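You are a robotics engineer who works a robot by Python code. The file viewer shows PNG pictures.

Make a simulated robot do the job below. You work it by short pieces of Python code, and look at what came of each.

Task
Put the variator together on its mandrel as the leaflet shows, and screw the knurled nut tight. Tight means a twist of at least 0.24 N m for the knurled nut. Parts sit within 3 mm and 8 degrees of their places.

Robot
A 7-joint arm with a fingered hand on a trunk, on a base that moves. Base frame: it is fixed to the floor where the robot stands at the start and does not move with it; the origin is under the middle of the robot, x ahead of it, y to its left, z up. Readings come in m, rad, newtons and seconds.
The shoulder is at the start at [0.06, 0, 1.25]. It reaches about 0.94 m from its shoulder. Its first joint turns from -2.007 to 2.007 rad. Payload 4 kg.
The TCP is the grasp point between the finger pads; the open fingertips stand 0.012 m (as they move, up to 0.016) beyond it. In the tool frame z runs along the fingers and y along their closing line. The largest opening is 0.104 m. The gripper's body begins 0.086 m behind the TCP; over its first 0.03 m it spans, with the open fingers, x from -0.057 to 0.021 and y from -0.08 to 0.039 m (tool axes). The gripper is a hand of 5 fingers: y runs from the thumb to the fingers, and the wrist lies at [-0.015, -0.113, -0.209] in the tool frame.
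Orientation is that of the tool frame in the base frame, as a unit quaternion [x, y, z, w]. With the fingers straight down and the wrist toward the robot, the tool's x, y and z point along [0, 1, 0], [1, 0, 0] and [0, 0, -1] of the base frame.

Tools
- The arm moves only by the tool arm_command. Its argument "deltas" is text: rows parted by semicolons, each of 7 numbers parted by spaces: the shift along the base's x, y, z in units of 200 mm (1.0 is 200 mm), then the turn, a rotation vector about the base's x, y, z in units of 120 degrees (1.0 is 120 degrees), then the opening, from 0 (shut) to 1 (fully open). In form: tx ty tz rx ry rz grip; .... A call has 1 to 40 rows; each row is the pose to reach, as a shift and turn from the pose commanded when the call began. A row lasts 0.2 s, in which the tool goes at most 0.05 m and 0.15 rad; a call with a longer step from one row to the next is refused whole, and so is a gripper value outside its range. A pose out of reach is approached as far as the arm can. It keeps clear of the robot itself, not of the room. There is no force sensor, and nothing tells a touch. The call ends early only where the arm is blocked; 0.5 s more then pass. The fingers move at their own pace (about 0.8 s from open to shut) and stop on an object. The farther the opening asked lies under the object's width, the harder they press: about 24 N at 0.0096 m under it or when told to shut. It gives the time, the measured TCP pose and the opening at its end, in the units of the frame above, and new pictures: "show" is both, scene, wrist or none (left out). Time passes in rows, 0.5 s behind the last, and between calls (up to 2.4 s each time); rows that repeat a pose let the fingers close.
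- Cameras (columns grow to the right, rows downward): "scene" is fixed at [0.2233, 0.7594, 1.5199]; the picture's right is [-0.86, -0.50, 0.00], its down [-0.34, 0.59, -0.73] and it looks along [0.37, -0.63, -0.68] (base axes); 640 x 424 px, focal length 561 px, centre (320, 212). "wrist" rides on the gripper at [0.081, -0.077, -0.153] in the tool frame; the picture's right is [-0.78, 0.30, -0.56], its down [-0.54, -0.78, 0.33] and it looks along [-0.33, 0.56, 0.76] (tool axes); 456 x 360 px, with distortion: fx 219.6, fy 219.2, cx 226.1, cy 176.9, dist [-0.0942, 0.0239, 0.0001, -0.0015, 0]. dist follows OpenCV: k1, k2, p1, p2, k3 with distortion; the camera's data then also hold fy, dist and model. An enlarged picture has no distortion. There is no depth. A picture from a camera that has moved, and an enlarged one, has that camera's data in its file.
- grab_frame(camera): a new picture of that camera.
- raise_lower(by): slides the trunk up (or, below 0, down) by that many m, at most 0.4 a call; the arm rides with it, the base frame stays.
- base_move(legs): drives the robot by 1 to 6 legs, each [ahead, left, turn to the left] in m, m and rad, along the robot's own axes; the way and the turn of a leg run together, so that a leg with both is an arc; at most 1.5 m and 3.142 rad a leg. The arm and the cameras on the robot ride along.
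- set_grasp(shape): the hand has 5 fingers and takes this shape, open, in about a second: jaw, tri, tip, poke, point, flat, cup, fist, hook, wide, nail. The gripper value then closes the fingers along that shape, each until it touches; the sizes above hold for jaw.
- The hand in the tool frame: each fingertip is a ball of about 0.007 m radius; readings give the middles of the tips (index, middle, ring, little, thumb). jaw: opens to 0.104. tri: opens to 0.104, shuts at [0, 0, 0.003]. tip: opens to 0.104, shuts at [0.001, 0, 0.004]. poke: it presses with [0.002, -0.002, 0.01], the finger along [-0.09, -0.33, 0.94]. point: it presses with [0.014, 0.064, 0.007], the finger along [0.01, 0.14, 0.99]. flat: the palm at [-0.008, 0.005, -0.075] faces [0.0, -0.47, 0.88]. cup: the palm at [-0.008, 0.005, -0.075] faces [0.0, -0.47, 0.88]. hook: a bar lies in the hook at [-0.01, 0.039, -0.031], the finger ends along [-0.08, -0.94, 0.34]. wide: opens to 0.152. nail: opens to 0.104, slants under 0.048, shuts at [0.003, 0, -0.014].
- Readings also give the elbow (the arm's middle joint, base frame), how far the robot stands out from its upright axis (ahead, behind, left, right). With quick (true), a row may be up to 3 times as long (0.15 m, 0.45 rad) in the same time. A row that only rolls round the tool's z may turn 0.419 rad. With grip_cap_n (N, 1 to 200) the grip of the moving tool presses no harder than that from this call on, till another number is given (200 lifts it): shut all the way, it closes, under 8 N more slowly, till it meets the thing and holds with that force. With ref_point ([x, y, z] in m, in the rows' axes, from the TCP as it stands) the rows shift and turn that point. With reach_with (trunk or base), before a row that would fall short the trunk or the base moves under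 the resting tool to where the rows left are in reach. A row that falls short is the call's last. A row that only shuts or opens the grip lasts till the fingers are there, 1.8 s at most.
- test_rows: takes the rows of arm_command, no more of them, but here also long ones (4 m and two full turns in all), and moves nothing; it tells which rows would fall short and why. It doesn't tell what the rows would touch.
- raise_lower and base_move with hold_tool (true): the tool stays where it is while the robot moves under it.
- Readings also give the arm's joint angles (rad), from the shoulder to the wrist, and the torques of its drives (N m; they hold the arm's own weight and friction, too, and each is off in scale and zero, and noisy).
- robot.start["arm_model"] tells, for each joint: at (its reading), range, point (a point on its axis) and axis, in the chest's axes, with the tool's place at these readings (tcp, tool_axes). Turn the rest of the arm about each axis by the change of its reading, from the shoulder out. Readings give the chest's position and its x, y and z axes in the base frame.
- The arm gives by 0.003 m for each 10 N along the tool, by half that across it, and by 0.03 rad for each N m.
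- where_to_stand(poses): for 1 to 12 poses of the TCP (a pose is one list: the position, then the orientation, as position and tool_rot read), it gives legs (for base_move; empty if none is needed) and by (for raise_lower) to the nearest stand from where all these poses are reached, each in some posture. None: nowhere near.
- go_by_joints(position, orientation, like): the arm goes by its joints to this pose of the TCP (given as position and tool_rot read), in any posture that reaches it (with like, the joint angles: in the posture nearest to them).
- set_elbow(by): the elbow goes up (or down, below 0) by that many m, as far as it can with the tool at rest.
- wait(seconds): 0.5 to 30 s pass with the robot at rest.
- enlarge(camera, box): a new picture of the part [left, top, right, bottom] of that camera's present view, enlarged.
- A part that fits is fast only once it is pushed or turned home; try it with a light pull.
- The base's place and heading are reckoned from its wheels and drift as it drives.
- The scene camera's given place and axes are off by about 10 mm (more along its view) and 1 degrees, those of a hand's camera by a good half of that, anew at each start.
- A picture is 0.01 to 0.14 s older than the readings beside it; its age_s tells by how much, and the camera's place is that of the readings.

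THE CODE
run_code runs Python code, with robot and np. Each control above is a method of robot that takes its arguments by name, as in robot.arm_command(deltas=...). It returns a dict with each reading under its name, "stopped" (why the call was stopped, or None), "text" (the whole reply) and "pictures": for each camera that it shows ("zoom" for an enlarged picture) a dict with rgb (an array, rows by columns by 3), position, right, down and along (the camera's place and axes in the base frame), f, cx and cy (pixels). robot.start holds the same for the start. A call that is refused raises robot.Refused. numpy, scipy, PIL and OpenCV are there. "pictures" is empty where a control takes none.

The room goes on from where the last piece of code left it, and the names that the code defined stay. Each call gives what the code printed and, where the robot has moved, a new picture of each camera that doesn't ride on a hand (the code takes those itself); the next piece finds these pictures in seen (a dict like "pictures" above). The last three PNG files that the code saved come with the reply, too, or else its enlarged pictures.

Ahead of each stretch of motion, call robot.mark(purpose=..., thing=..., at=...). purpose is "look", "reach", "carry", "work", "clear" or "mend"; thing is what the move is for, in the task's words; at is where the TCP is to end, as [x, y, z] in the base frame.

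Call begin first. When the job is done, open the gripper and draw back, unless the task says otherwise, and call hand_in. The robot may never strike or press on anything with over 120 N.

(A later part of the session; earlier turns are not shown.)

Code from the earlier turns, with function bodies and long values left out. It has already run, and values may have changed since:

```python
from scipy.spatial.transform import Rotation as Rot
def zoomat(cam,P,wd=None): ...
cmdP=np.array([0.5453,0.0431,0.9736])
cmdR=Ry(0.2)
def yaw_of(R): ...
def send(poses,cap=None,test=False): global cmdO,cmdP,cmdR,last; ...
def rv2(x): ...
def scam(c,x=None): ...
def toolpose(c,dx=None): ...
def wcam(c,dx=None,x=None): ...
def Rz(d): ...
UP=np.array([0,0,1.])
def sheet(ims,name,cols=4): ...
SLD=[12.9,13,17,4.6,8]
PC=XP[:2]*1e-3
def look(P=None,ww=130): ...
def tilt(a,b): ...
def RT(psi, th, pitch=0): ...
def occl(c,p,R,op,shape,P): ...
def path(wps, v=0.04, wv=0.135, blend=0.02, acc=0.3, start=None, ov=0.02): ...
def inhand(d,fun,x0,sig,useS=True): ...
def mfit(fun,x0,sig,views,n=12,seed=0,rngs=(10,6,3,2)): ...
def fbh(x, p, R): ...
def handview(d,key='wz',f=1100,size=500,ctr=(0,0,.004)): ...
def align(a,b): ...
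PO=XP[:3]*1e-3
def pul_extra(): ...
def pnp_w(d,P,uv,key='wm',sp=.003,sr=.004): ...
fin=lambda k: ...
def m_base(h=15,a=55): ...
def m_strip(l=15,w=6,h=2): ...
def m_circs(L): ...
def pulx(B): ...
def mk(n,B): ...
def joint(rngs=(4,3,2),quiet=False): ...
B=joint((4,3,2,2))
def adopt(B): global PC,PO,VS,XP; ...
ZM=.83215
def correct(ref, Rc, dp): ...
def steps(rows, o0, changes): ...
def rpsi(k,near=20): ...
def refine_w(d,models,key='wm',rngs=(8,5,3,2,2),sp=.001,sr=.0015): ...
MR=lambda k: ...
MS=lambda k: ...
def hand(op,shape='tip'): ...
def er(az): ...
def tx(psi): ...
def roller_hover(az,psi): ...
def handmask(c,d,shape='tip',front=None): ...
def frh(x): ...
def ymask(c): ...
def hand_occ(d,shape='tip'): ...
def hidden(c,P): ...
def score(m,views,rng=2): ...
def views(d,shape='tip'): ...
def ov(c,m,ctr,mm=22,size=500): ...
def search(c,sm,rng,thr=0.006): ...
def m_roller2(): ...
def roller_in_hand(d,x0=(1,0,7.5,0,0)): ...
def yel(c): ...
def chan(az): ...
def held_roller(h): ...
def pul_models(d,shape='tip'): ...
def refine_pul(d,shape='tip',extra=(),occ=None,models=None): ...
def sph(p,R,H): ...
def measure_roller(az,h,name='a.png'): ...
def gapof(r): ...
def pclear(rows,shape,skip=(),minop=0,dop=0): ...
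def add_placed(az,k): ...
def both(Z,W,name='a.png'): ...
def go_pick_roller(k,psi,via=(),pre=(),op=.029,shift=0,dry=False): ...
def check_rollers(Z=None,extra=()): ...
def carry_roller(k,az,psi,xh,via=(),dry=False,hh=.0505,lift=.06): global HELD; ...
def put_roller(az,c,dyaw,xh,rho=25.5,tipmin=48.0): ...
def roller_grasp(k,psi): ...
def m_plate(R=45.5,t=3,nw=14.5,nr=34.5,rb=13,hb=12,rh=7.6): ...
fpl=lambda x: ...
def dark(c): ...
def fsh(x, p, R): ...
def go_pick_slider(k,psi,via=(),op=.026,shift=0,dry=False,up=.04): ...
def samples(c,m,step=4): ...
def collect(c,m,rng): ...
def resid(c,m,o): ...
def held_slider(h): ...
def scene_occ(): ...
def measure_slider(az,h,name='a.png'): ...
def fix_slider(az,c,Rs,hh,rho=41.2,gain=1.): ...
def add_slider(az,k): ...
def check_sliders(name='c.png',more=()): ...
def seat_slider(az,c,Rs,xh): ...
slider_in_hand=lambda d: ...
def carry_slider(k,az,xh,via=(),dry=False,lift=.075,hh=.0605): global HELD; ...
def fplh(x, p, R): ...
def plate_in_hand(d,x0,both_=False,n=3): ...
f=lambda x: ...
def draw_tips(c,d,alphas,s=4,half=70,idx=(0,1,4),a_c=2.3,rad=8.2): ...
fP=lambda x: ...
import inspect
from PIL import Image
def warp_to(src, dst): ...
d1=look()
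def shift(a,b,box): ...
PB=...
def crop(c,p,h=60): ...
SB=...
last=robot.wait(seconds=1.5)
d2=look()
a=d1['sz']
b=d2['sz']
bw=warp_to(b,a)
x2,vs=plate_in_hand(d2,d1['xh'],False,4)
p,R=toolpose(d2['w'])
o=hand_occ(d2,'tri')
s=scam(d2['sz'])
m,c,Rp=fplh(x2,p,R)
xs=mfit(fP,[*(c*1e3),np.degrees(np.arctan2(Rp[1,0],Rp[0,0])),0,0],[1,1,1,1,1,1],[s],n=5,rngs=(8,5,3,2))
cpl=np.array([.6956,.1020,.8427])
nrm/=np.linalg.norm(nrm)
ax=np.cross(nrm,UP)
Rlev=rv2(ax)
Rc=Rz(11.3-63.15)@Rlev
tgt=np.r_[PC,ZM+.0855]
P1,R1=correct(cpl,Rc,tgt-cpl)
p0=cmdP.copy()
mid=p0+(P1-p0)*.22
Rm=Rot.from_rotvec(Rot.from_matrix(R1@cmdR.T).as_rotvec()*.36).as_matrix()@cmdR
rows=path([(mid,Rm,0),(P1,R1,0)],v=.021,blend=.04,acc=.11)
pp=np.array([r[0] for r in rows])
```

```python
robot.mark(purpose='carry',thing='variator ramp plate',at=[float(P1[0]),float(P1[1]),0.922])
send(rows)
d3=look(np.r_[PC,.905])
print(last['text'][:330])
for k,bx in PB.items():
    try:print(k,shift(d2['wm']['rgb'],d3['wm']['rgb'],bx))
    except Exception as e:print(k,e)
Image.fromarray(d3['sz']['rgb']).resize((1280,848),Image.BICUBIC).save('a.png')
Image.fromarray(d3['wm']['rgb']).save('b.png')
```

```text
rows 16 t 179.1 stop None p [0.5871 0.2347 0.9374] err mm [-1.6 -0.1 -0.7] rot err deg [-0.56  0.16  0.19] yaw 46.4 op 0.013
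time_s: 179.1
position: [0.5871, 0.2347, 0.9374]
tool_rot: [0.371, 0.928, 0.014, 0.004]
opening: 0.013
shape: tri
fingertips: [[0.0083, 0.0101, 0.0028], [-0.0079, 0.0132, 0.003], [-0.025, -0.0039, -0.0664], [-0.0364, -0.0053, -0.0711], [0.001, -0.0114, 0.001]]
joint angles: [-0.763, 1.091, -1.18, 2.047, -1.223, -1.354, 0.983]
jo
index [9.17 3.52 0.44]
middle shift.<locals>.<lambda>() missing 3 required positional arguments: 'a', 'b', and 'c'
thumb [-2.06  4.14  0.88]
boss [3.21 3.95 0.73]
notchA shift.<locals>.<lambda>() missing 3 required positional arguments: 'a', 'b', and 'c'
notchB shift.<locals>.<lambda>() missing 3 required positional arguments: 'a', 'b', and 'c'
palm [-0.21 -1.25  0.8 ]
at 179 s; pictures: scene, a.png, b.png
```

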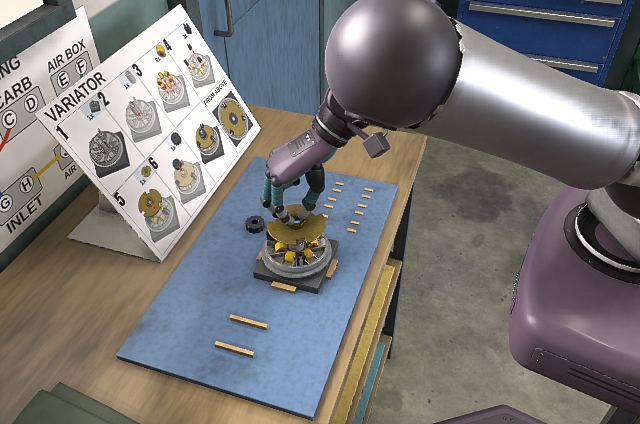

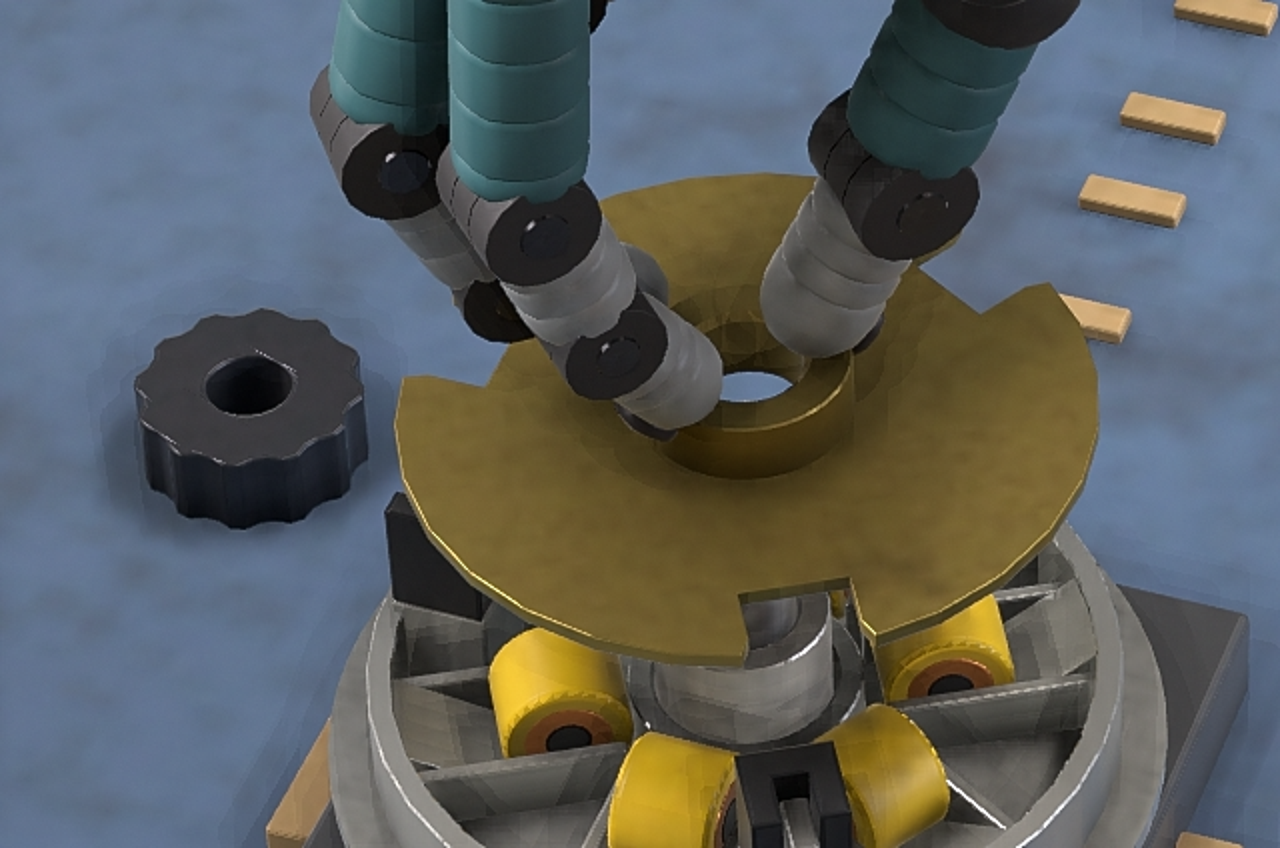

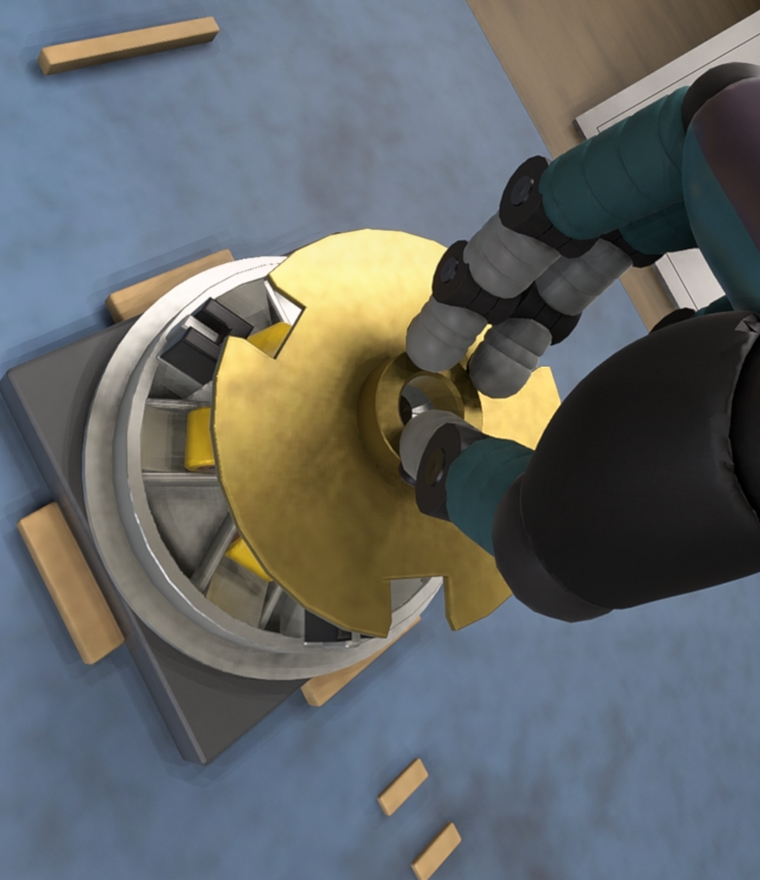

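```python
def plate_occ(c,Rp):
    S=[]
    for r,n,s in((.041,56,.006),(.033,30,.008),(.022,16,.009),(.009,6,.009)):
        for a in np.arange(n)*360/n:S.append([*(c+Rp@(er(a)*r+[0,0,.001])),s])
    return np.array(S)
def plate_meas(d,xh0,show=True):
    d.pop('dx',None)
    xh,_=plate_in_hand(d,xh0,False,3);d['xh']=xh;print('in hand',xh.round(2))
    p,R=toolpose(d['w']);m,c,Rp=fplh(xh,p,R)
    refine_pul(d,'tri',occ=np.r_[plate_occ(c,Rp),scene_occ()])
    m,c,Rp=fplh(xh,d['p'],d['R']);az=np.degrees(np.arctan2(Rp[1,0],Rp[0,0]))
    print('wrist: rel',((c-PO)*1e3).round(2),'az %.2f'%az,'normal',np.degrees(Rp[:2,2]).round(2))
    o=hand_occ(d,'tri');w=wcam(d['wm'],d['dx']);w['occ']=o;s=scam(d['sz']);s['occ']=o
    x0=[*(c*1e3),az,-np.degrees(Rp[1,2]),np.degrees(Rp[0,2])]
    xs=mfit(fP,x0,[1,1,1,1,1,1],[s],n=4,rngs=(8,5,3,2));print('scene: rel',(xs[:3]-PO*1e3).round(2),'az %.2f'%xs[3],'normal',np.round([xs[5],-xs[4]],2))
    xb=mfit(fP,x0,[1,1,1,1,1,1],[s,w],n=4,rngs=(8,5,3,2));print('both: rel',(xb[:3]-PO*1e3).round(2),'az %.2f'%xb[3],'normal',np.round([xb[5],-xb[4]],2))
    d['xb']=xb
    if show:
        w2=dict(w);w2['occ']=np.r_[o,plate_occ(c,Rp)];s2=dict(s);s2['occ']=w2['occ']
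        sheet([ov(w,fP(xb),c,60,700),ov(s,fP(xb),c,60,700),ov(w2,pul_models(d),c-[0,0,.03],65,700),ov(s2,pul_models(d),c-[0,0,.03],65,700)],'a.png',2)
    return xb
xb=plate_meas(d3,x2)
```

```text
score 0.71
in hand [  0.51  -1.68  19.94 124.8    1.97  -0.01]
dx mm [ 0.43 -0.55 -0.01] deg [-0.01 -0.    0.  ] res [0.45] tcp [0.5879 0.2341 0.937 ] tcp-cmd mm [-0.73 -0.66 -1.14] rot [-0.4   0.29  0.18]
wrist: rel [-0.61 -2.44 84.94] az 11.61 normal [ 0.46 -0.04]
   score 0.73
scene: rel [-1.09 -2.08 85.79] az 11.61 normal [0.45 0.09]
   score 0.72
both: rel [-0.87 -2.44 85.36] az 11.56 normal [0.48 0.13]
at 179 s; pictures: a.png
```

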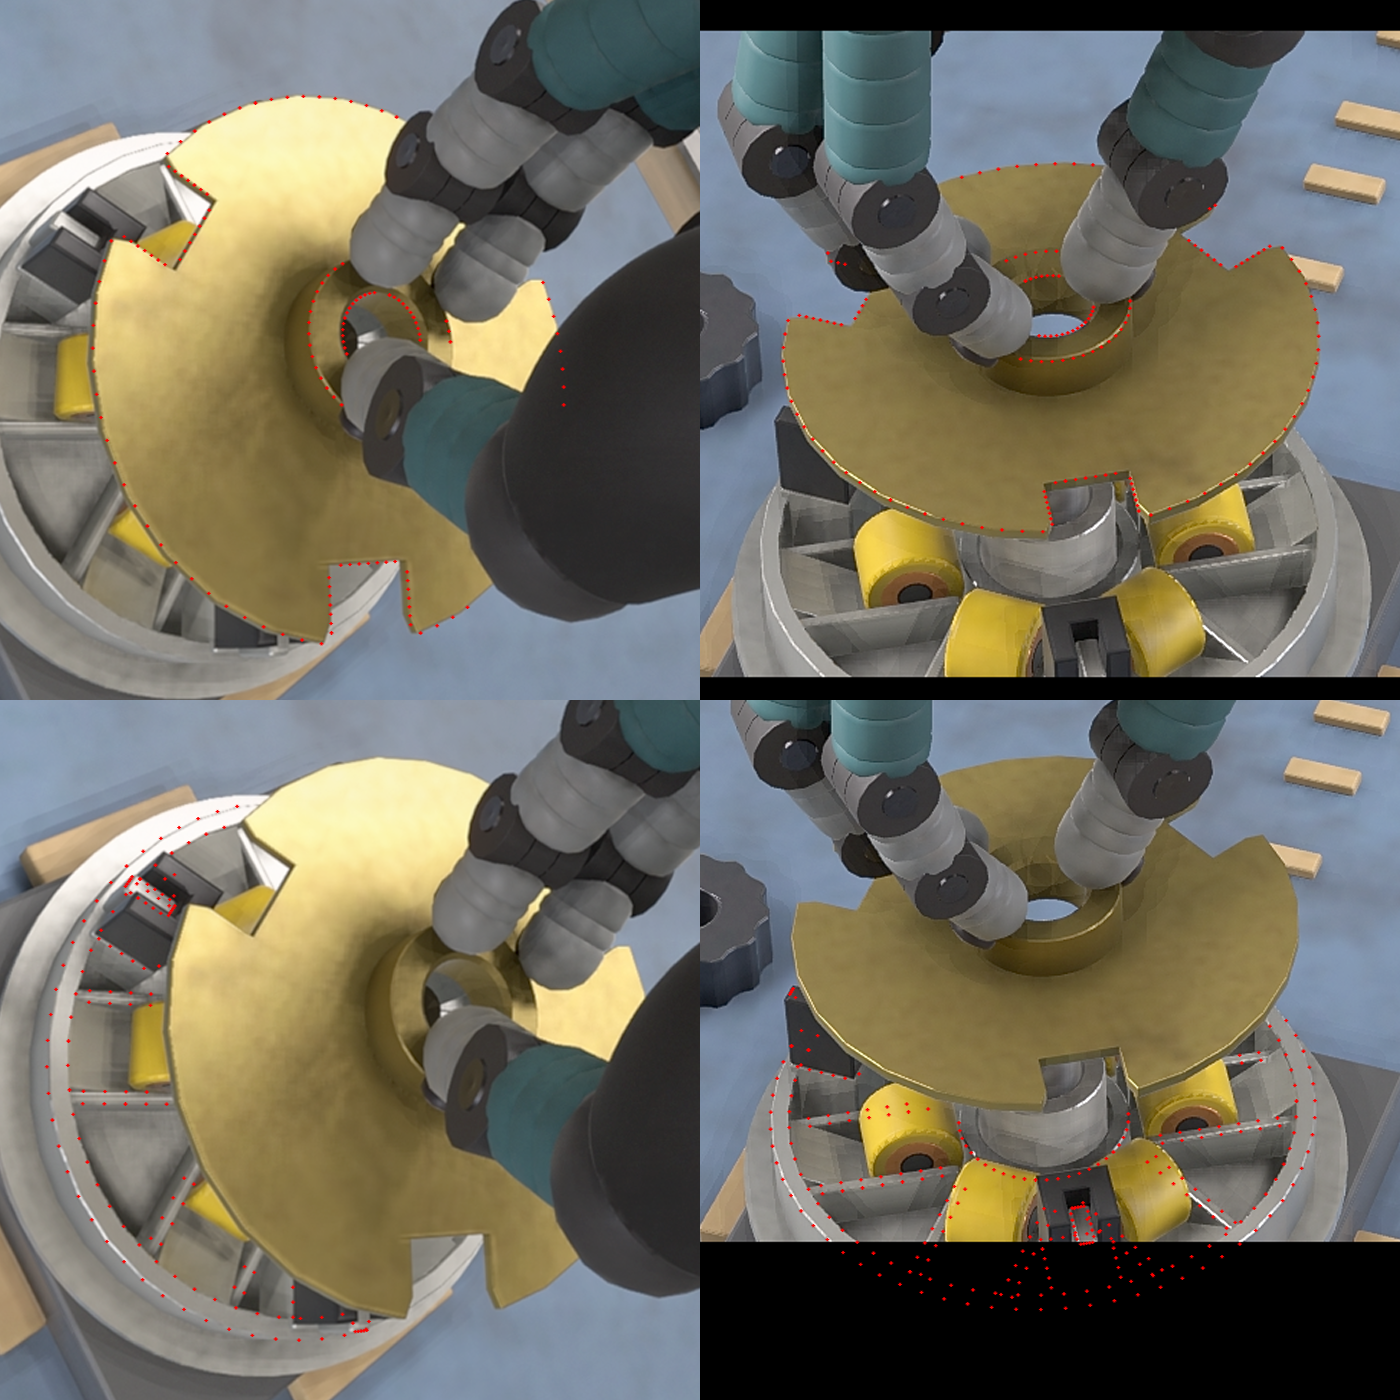

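```python
cpl=PO+np.array([-.85,-2.35,85.3])*1e-3;nrm=np.array([np.radians(.45),np.radians(.08),1]);nrm/=np.linalg.norm(nrm)
Rc=Rz(11.3-11.58)@rv2(np.cross(nrm,UP))
Pa,Ra=correct(cpl,Rc,PO+[0,0,.0835]-cpl);Pb=Pa+[0,0,-.0135]
rows=path([(Pa,Ra,0,.002),(Pb,Ra,0,.004)],blend=.001,acc=.04)
print(np.array([(r[0]-Pa)*1e3 for r in rows]).round(1))
send(rows)
d4=look(np.r_[PC,.895])
xb=plate_meas(d4,d3['xh'])
Image.fromarray(d4['sz']['rgb']).resize((1280,848),Image.BICUBIC).save('b.png')
```

```text
[[ -0.5  -1.7   1.3]
 [ -0.1  -0.3   0.1]
 [  0.    0.   -2.9]
 [  0.    0.   -6.7]
 [  0.    0.  -10.3]
 [  0.    0.  -12.7]
 [  0.    0.  -13.5]]
rows 7 t 180.7 stop None p [0.5891 0.2387 0.9224] err mm [-0.3  1.6 -0.5] rot err deg [-0.01  0.   -0.15] yaw 45.8 op 0.013
   score 0.69
in hand [  0.49  -1.67  19.97 124.8    1.89   0.08]
dx mm [0.46 0.03 0.53] deg [-0. -0.  0.] res [0.3] tcp [0.5892 0.2368 0.9224] tcp-cmd mm [-0.14 -0.24 -0.43] rot [-0.17  0.01 -0.01]
wrist: rel [ 0.94  0.39 70.32] az 11.15 normal [-0.26 -0.47]
   score 0.74
scene: rel [ 0.89 -0.1  70.29] az 11.15 normal [-0.35 -0.31]
   score 0.71
both: rel [ 0.65  0.37 70.75] az 11.09 normal [-0.21 -0.28]
at 181 s; pictures: scene, a.png, b.png
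```

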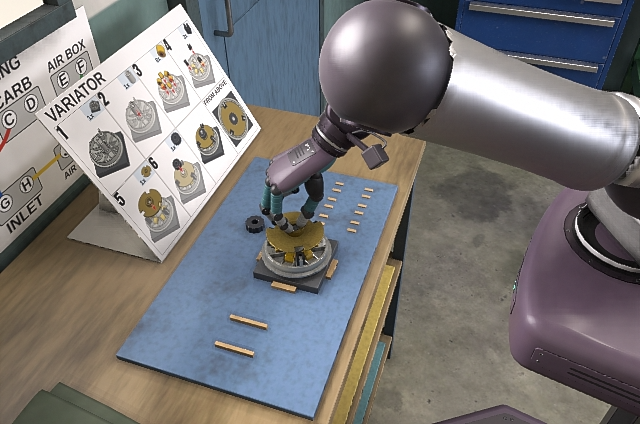

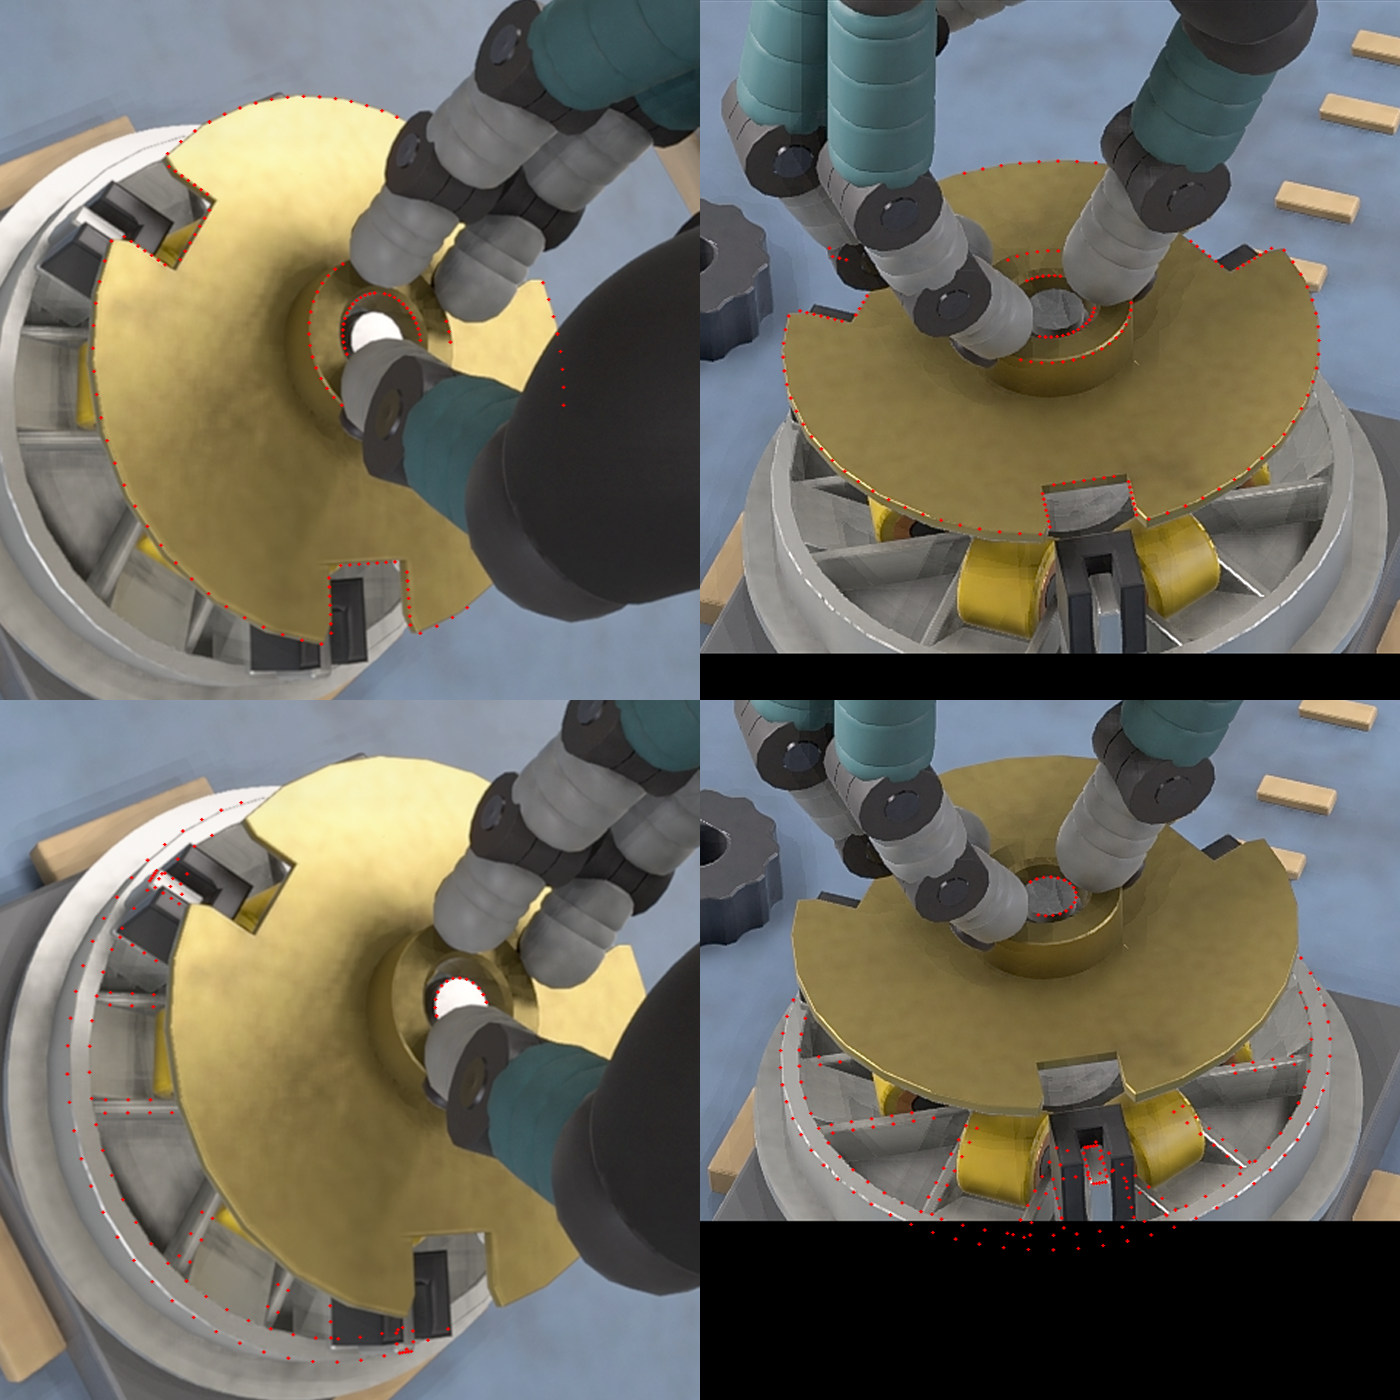

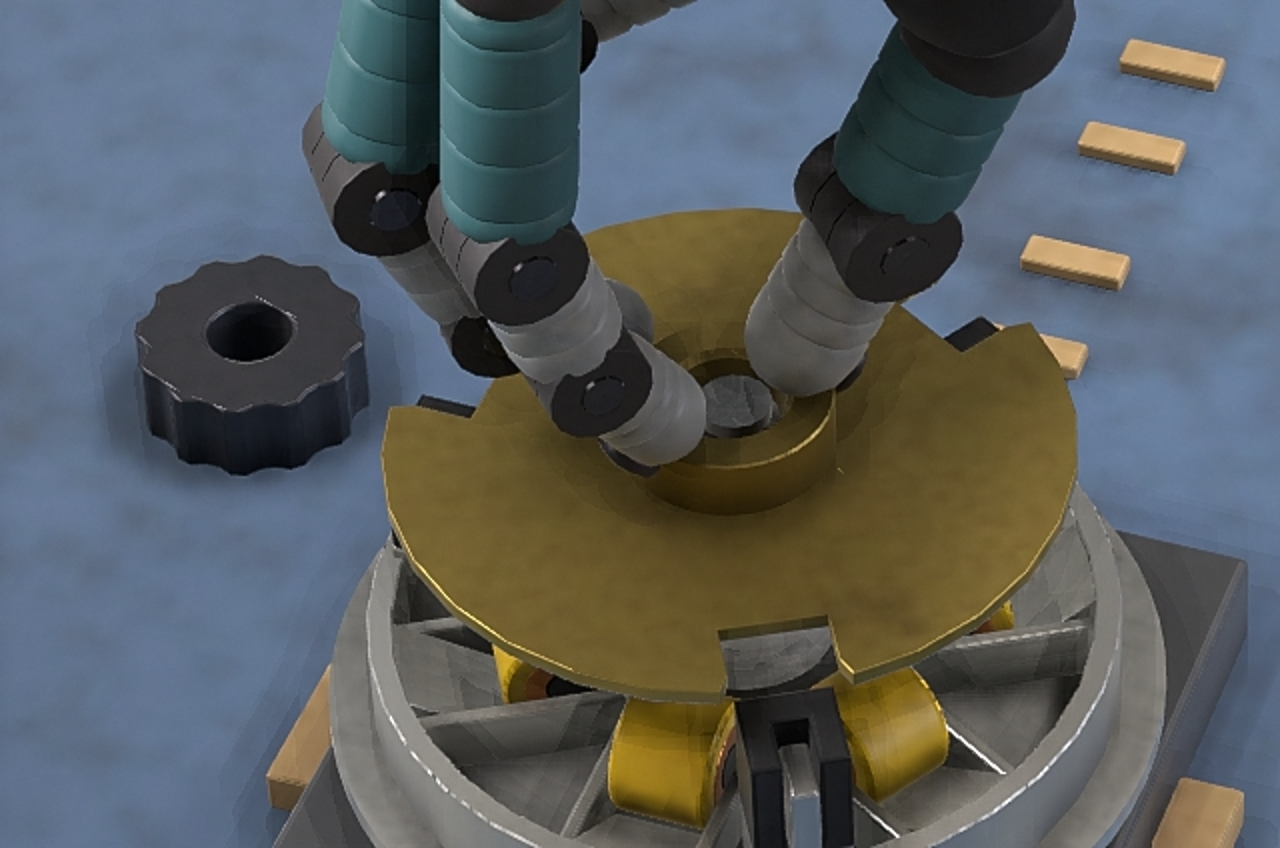

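```python
cpl=PO+np.array([.78,.25,70.5])*1e-3;nrm=np.array([np.radians(-.25),np.radians(-.33),1]);nrm/=np.linalg.norm(nrm)
Rc=Rz(11.3-11.13)@rv2(np.cross(nrm,UP))
Pa,Ra=correct(cpl,Rc,PO+[0,0,.0677]-cpl)
p0=cmdP.copy()
rows=[(p0+(Pa-p0)*.6,Ra,0),(Pa,Ra,0)]
send(rows)
d5=look(np.r_[PC,.895])
xb=plate_meas(d5,d4['xh'])
```

```text
rows 2 t 181.5 stop None p [0.5882 0.238  0.9185] err mm [-0.5  1.1 -1.5] rot err deg [ 0.02  0.24 -0.17] yaw 45.9 op 0.013
   score 0.68
in hand [  0.52  -1.67  19.9  124.81   1.95   0.03]
dx mm [-0.68 -0.91  0.4 ] deg [-0.01  0.01  0.  ] res [0.38] tcp [0.5881 0.2373 0.919 ] tcp-cmd mm [-0.59  0.35 -1.  ] rot [-0.13  0.23 -0.16]
wrist: rel [-0.39  0.78 67.02] az 11.15 normal [ 0.21 -0.11]
   score 0.71
scene: rel [-1.18  1.41 68.32] az 11.05 normal [ 0.23 -0.01]
   score 0.70
both: rel [-0.68  0.71 67.47] az 11.02 normal [0.28 0.09]
at 181 s; pictures: scene, a.png
```

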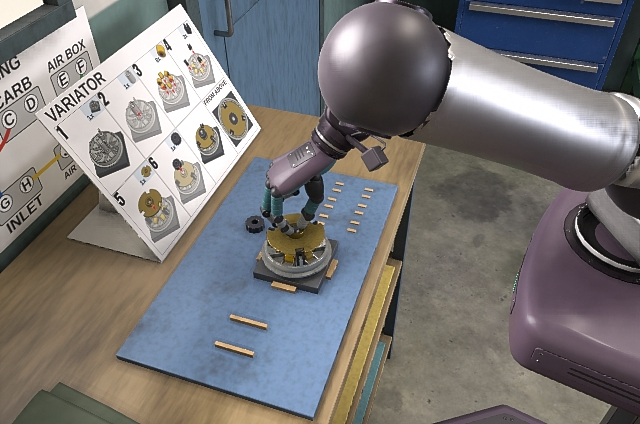

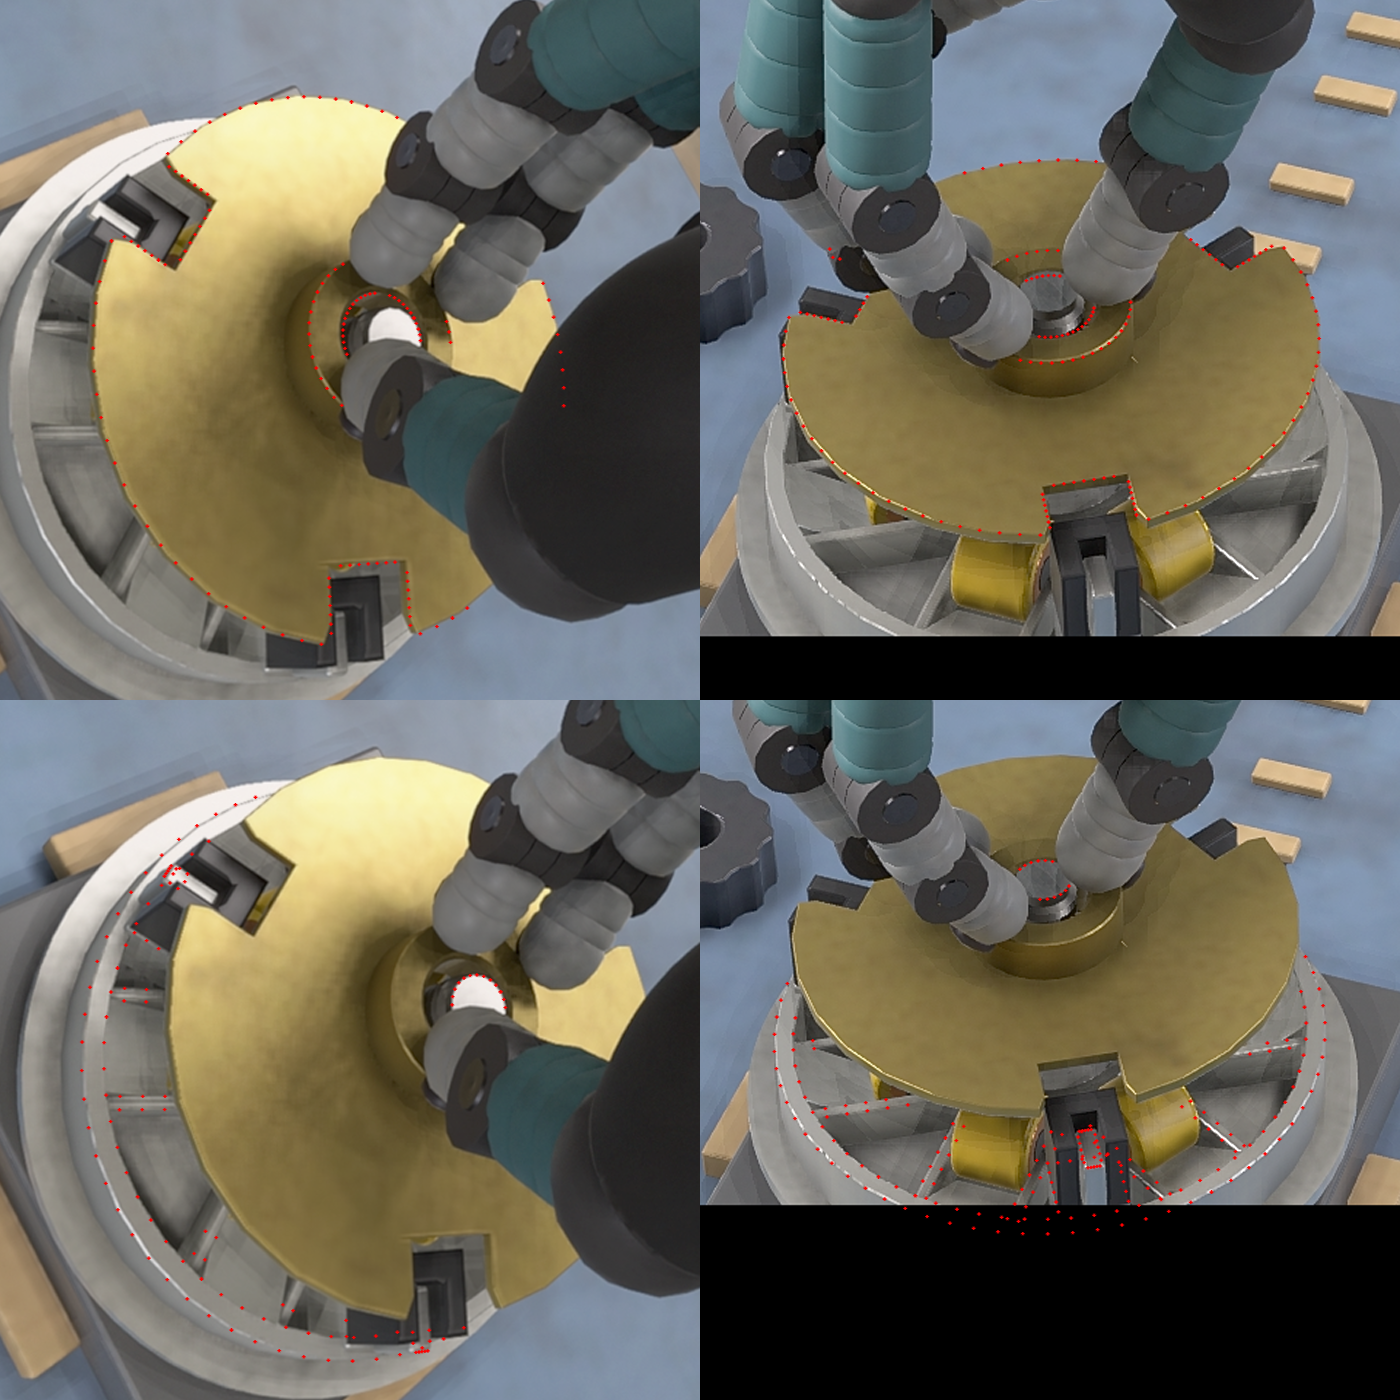

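```python
cpl=PO+np.array([-.55,.75,67.3])*1e-3
Pa,Ra=correct(cpl,Rz(.18),np.array([.0004,-.0005,0]))
robot.mark(purpose='carry',thing='variator ramp plate',at=[float(v) for v in Pa])
send([(Pa,Ra,0),(Pa,Ra,0),(Pa,Ra,.034)])
d6=look(np.r_[PC,.888])
print(last['text'][:330])
Image.fromarray(d6['sz']['rgb']).resize((1280,848),Image.BICUBIC).save('a.png')
Image.fromarray(d6['wm']['rgb']).save('b.png')
```

```text
rows 3 t 183.2 stop None p [0.5887 0.2375 0.9187] err mm [-0.4  1.1 -1.3] rot err deg [-0.05  0.38  0.01] yaw 46.3 op 0.0344
time_s: 183.2
position: [0.5887, 0.2375, 0.9187]
tool_rot: [0.372, 0.928, 0.016, 0.003]
opening: 0.0344
shape: tri
fingertips: [[0.009, 0.0252, 0.0031], [-0.0091, 0.0234, 0.004], [-0.0244, -0.0075, -0.0557], [-0.0367, -0.0077, -0.0624], [0.0004, -0.0269, 0.0029]]
joint angles: [-0.749, 1.122, -1.134, 2.044, -1.178, -1.34, 0.953]
at 183 s; pictures: scene, a.png, b.png
```

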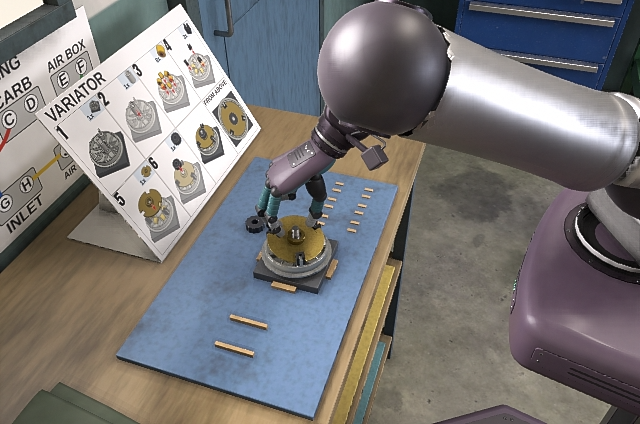

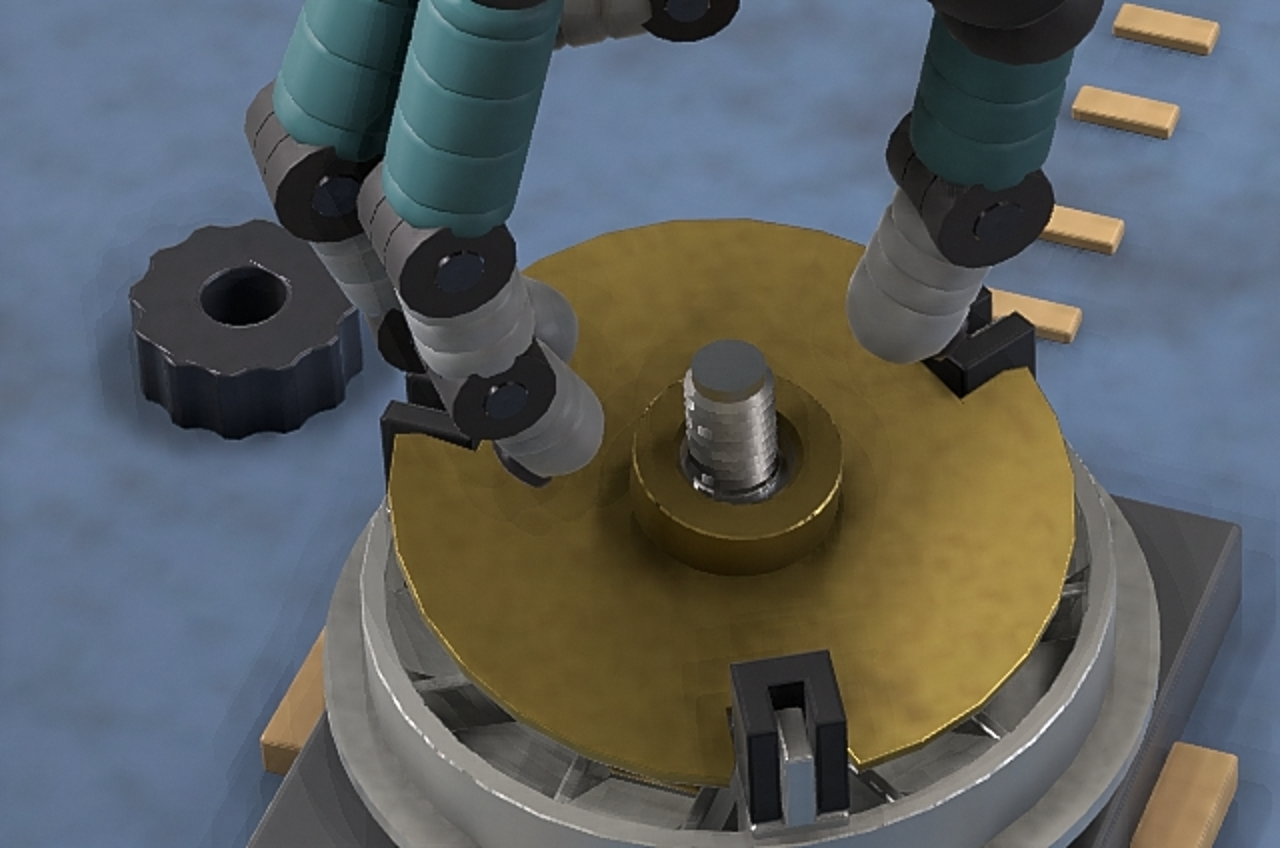

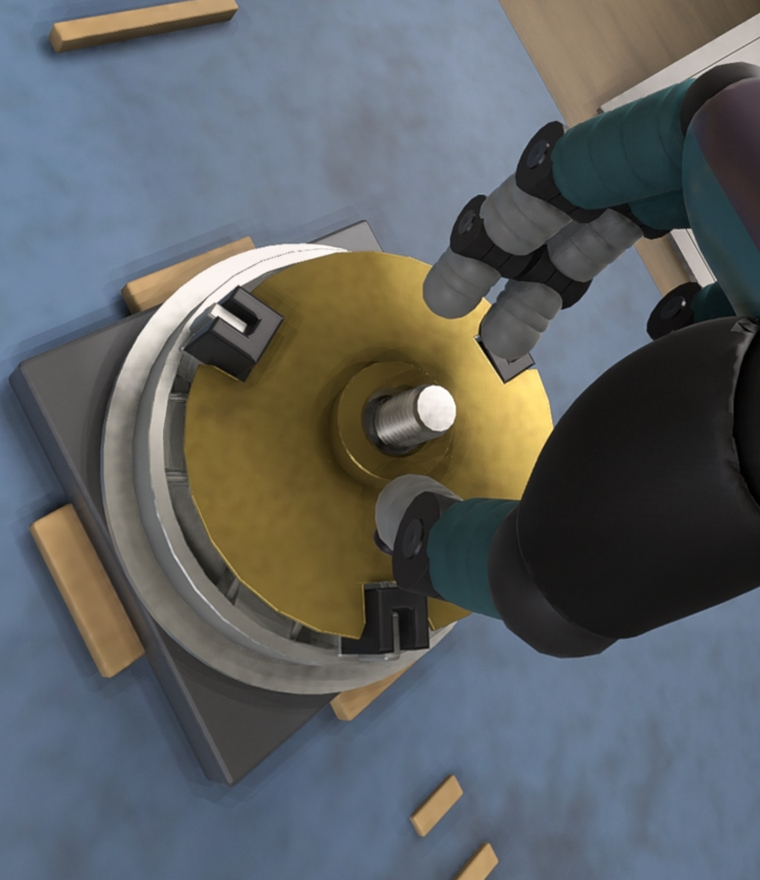

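```python
def plate_seat(d,shape='tri',x0=None,hand=True):
    d.pop('dx',None)
    c=PO+[0,0,.053]
    refine_pul(d,shape,occ=np.r_[plate_occ(c,np.eye(3)),scene_occ()[:-3]])
    o=np.r_[hand_occ(d,shape),scene_occ()[6:]];w=wcam(d['wm'],d['dx']);w['occ']=o;s=scam(d['sz']);s['occ']=o
    x0=x0 or [*(c*1e3),11.3,0,0]
    for nm,vs in(('scene',[s]),('wrist',[w]),('both',[s,w])):
        xb=mfit(fP,x0,[.6,.6,1.5,.6,2,2],vs,n=8,rngs=(10,6,3,2));print(nm,'rel',(xb[:3]-PO*1e3).round(2),'az %.2f'%xb[3],'normal',np.round([xb[5],-xb[4]],2))
    sheet([ov(w,fP(xb),c,60,750),ov(s,fP(xb),c,60,750)],'a.png',2)
    return xb
xb=plate_seat(d6)
```

```text
dx mm [ 0.29 -0.37 -0.32] deg [ 0.01 -0.01  0.  ] res [0.52] tcp [0.588  0.2367 0.92  ] tcp-cmd mm [-1.05  0.3  -0.04] rot [-0.1   0.33  0.16]
   score 0.76
scene rel [ 0.24 -0.2  55.15] az 12.25 normal [-10.15   5.1 ]
   score 0.59
wrist rel [-0.09  0.11 54.76] az 11.89 normal [-8.57  4.41]
   score 0.74
both rel [ 0.14 -0.07 55.27] az 12.15 normal [-10.29   5.  ]
at 183 s; pictures: a.png
```

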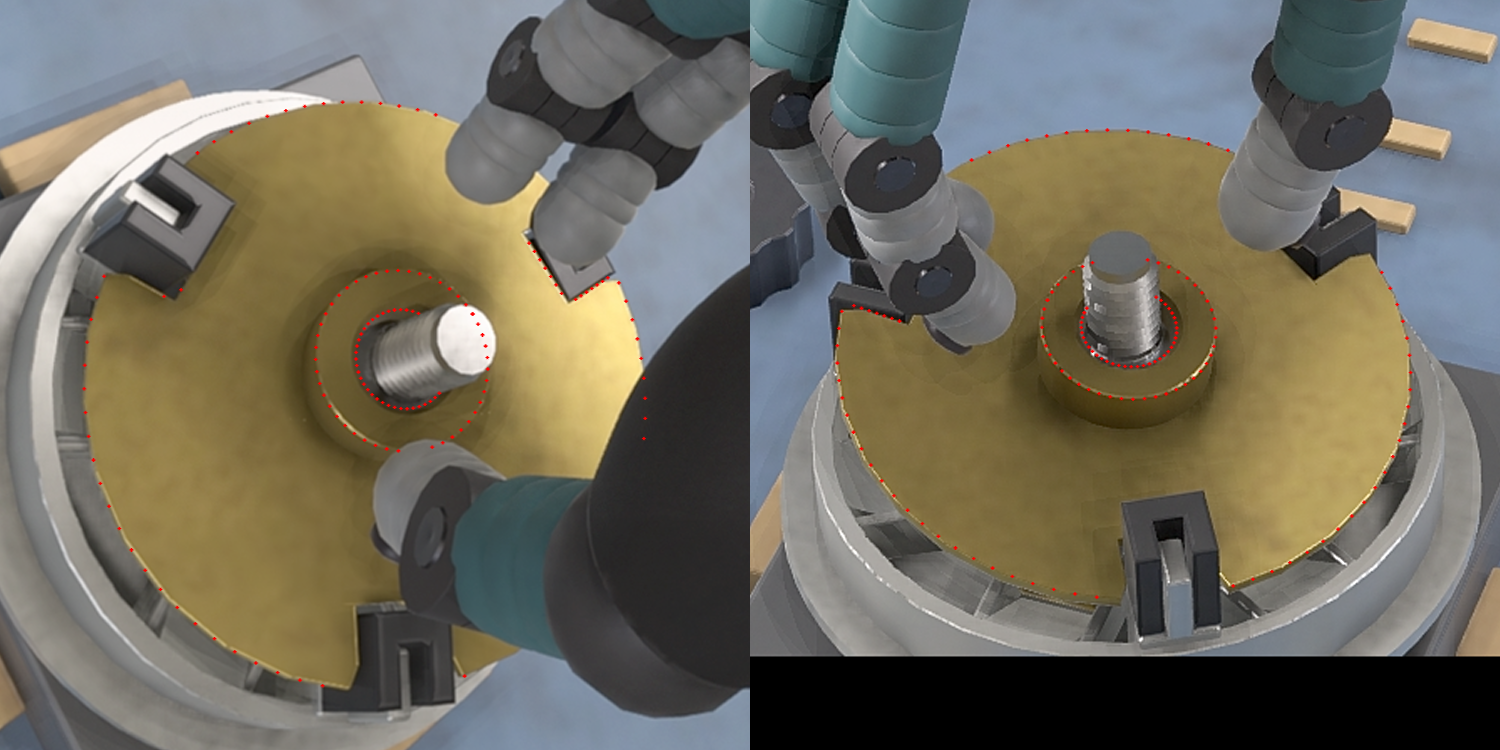

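```python
d7=look(np.r_[PC,.888])
xb=plate_seat(d7,x0=list(xb))
Z=d7['sz']
Image.fromarray((255*(Z['rgb']/255.)**.7).astype(np.uint8)).resize((1600,1060),Image.BICUBIC).save('b.png')
W=zoomat('wrist',PO+er(11)*.038+[0,0,.06],76)
Image.fromarray((255*(W['rgb']/255.)**.7).astype(np.uint8)).resize((1140,900),Image.BICUBIC).save('c.png')
print(SLD)
```

```text
dx mm [ 0.27 -0.38 -0.29] deg [ 0.01 -0.01  0.  ] res [0.52] tcp [0.588  0.2367 0.92  ] tcp-cmd mm [-1.06  0.3  -0.02] rot [-0.1   0.33  0.16]
   score 0.78
scene rel [ 0.48 -0.57 54.71] az 12.40 normal [-10.32   5.1 ]
   score 0.71
wrist rel [ 0.07 -0.05 55.35] az 12.02 normal [-10.53   5.23]
   score 0.74
both rel [ 0.12 -0.08 55.3 ] az 12.16 normal [-10.3   5. ]
[12.9, 13, 17, 4.6, 8]
at 183 s; pictures: a.png, b.png, c.png
```

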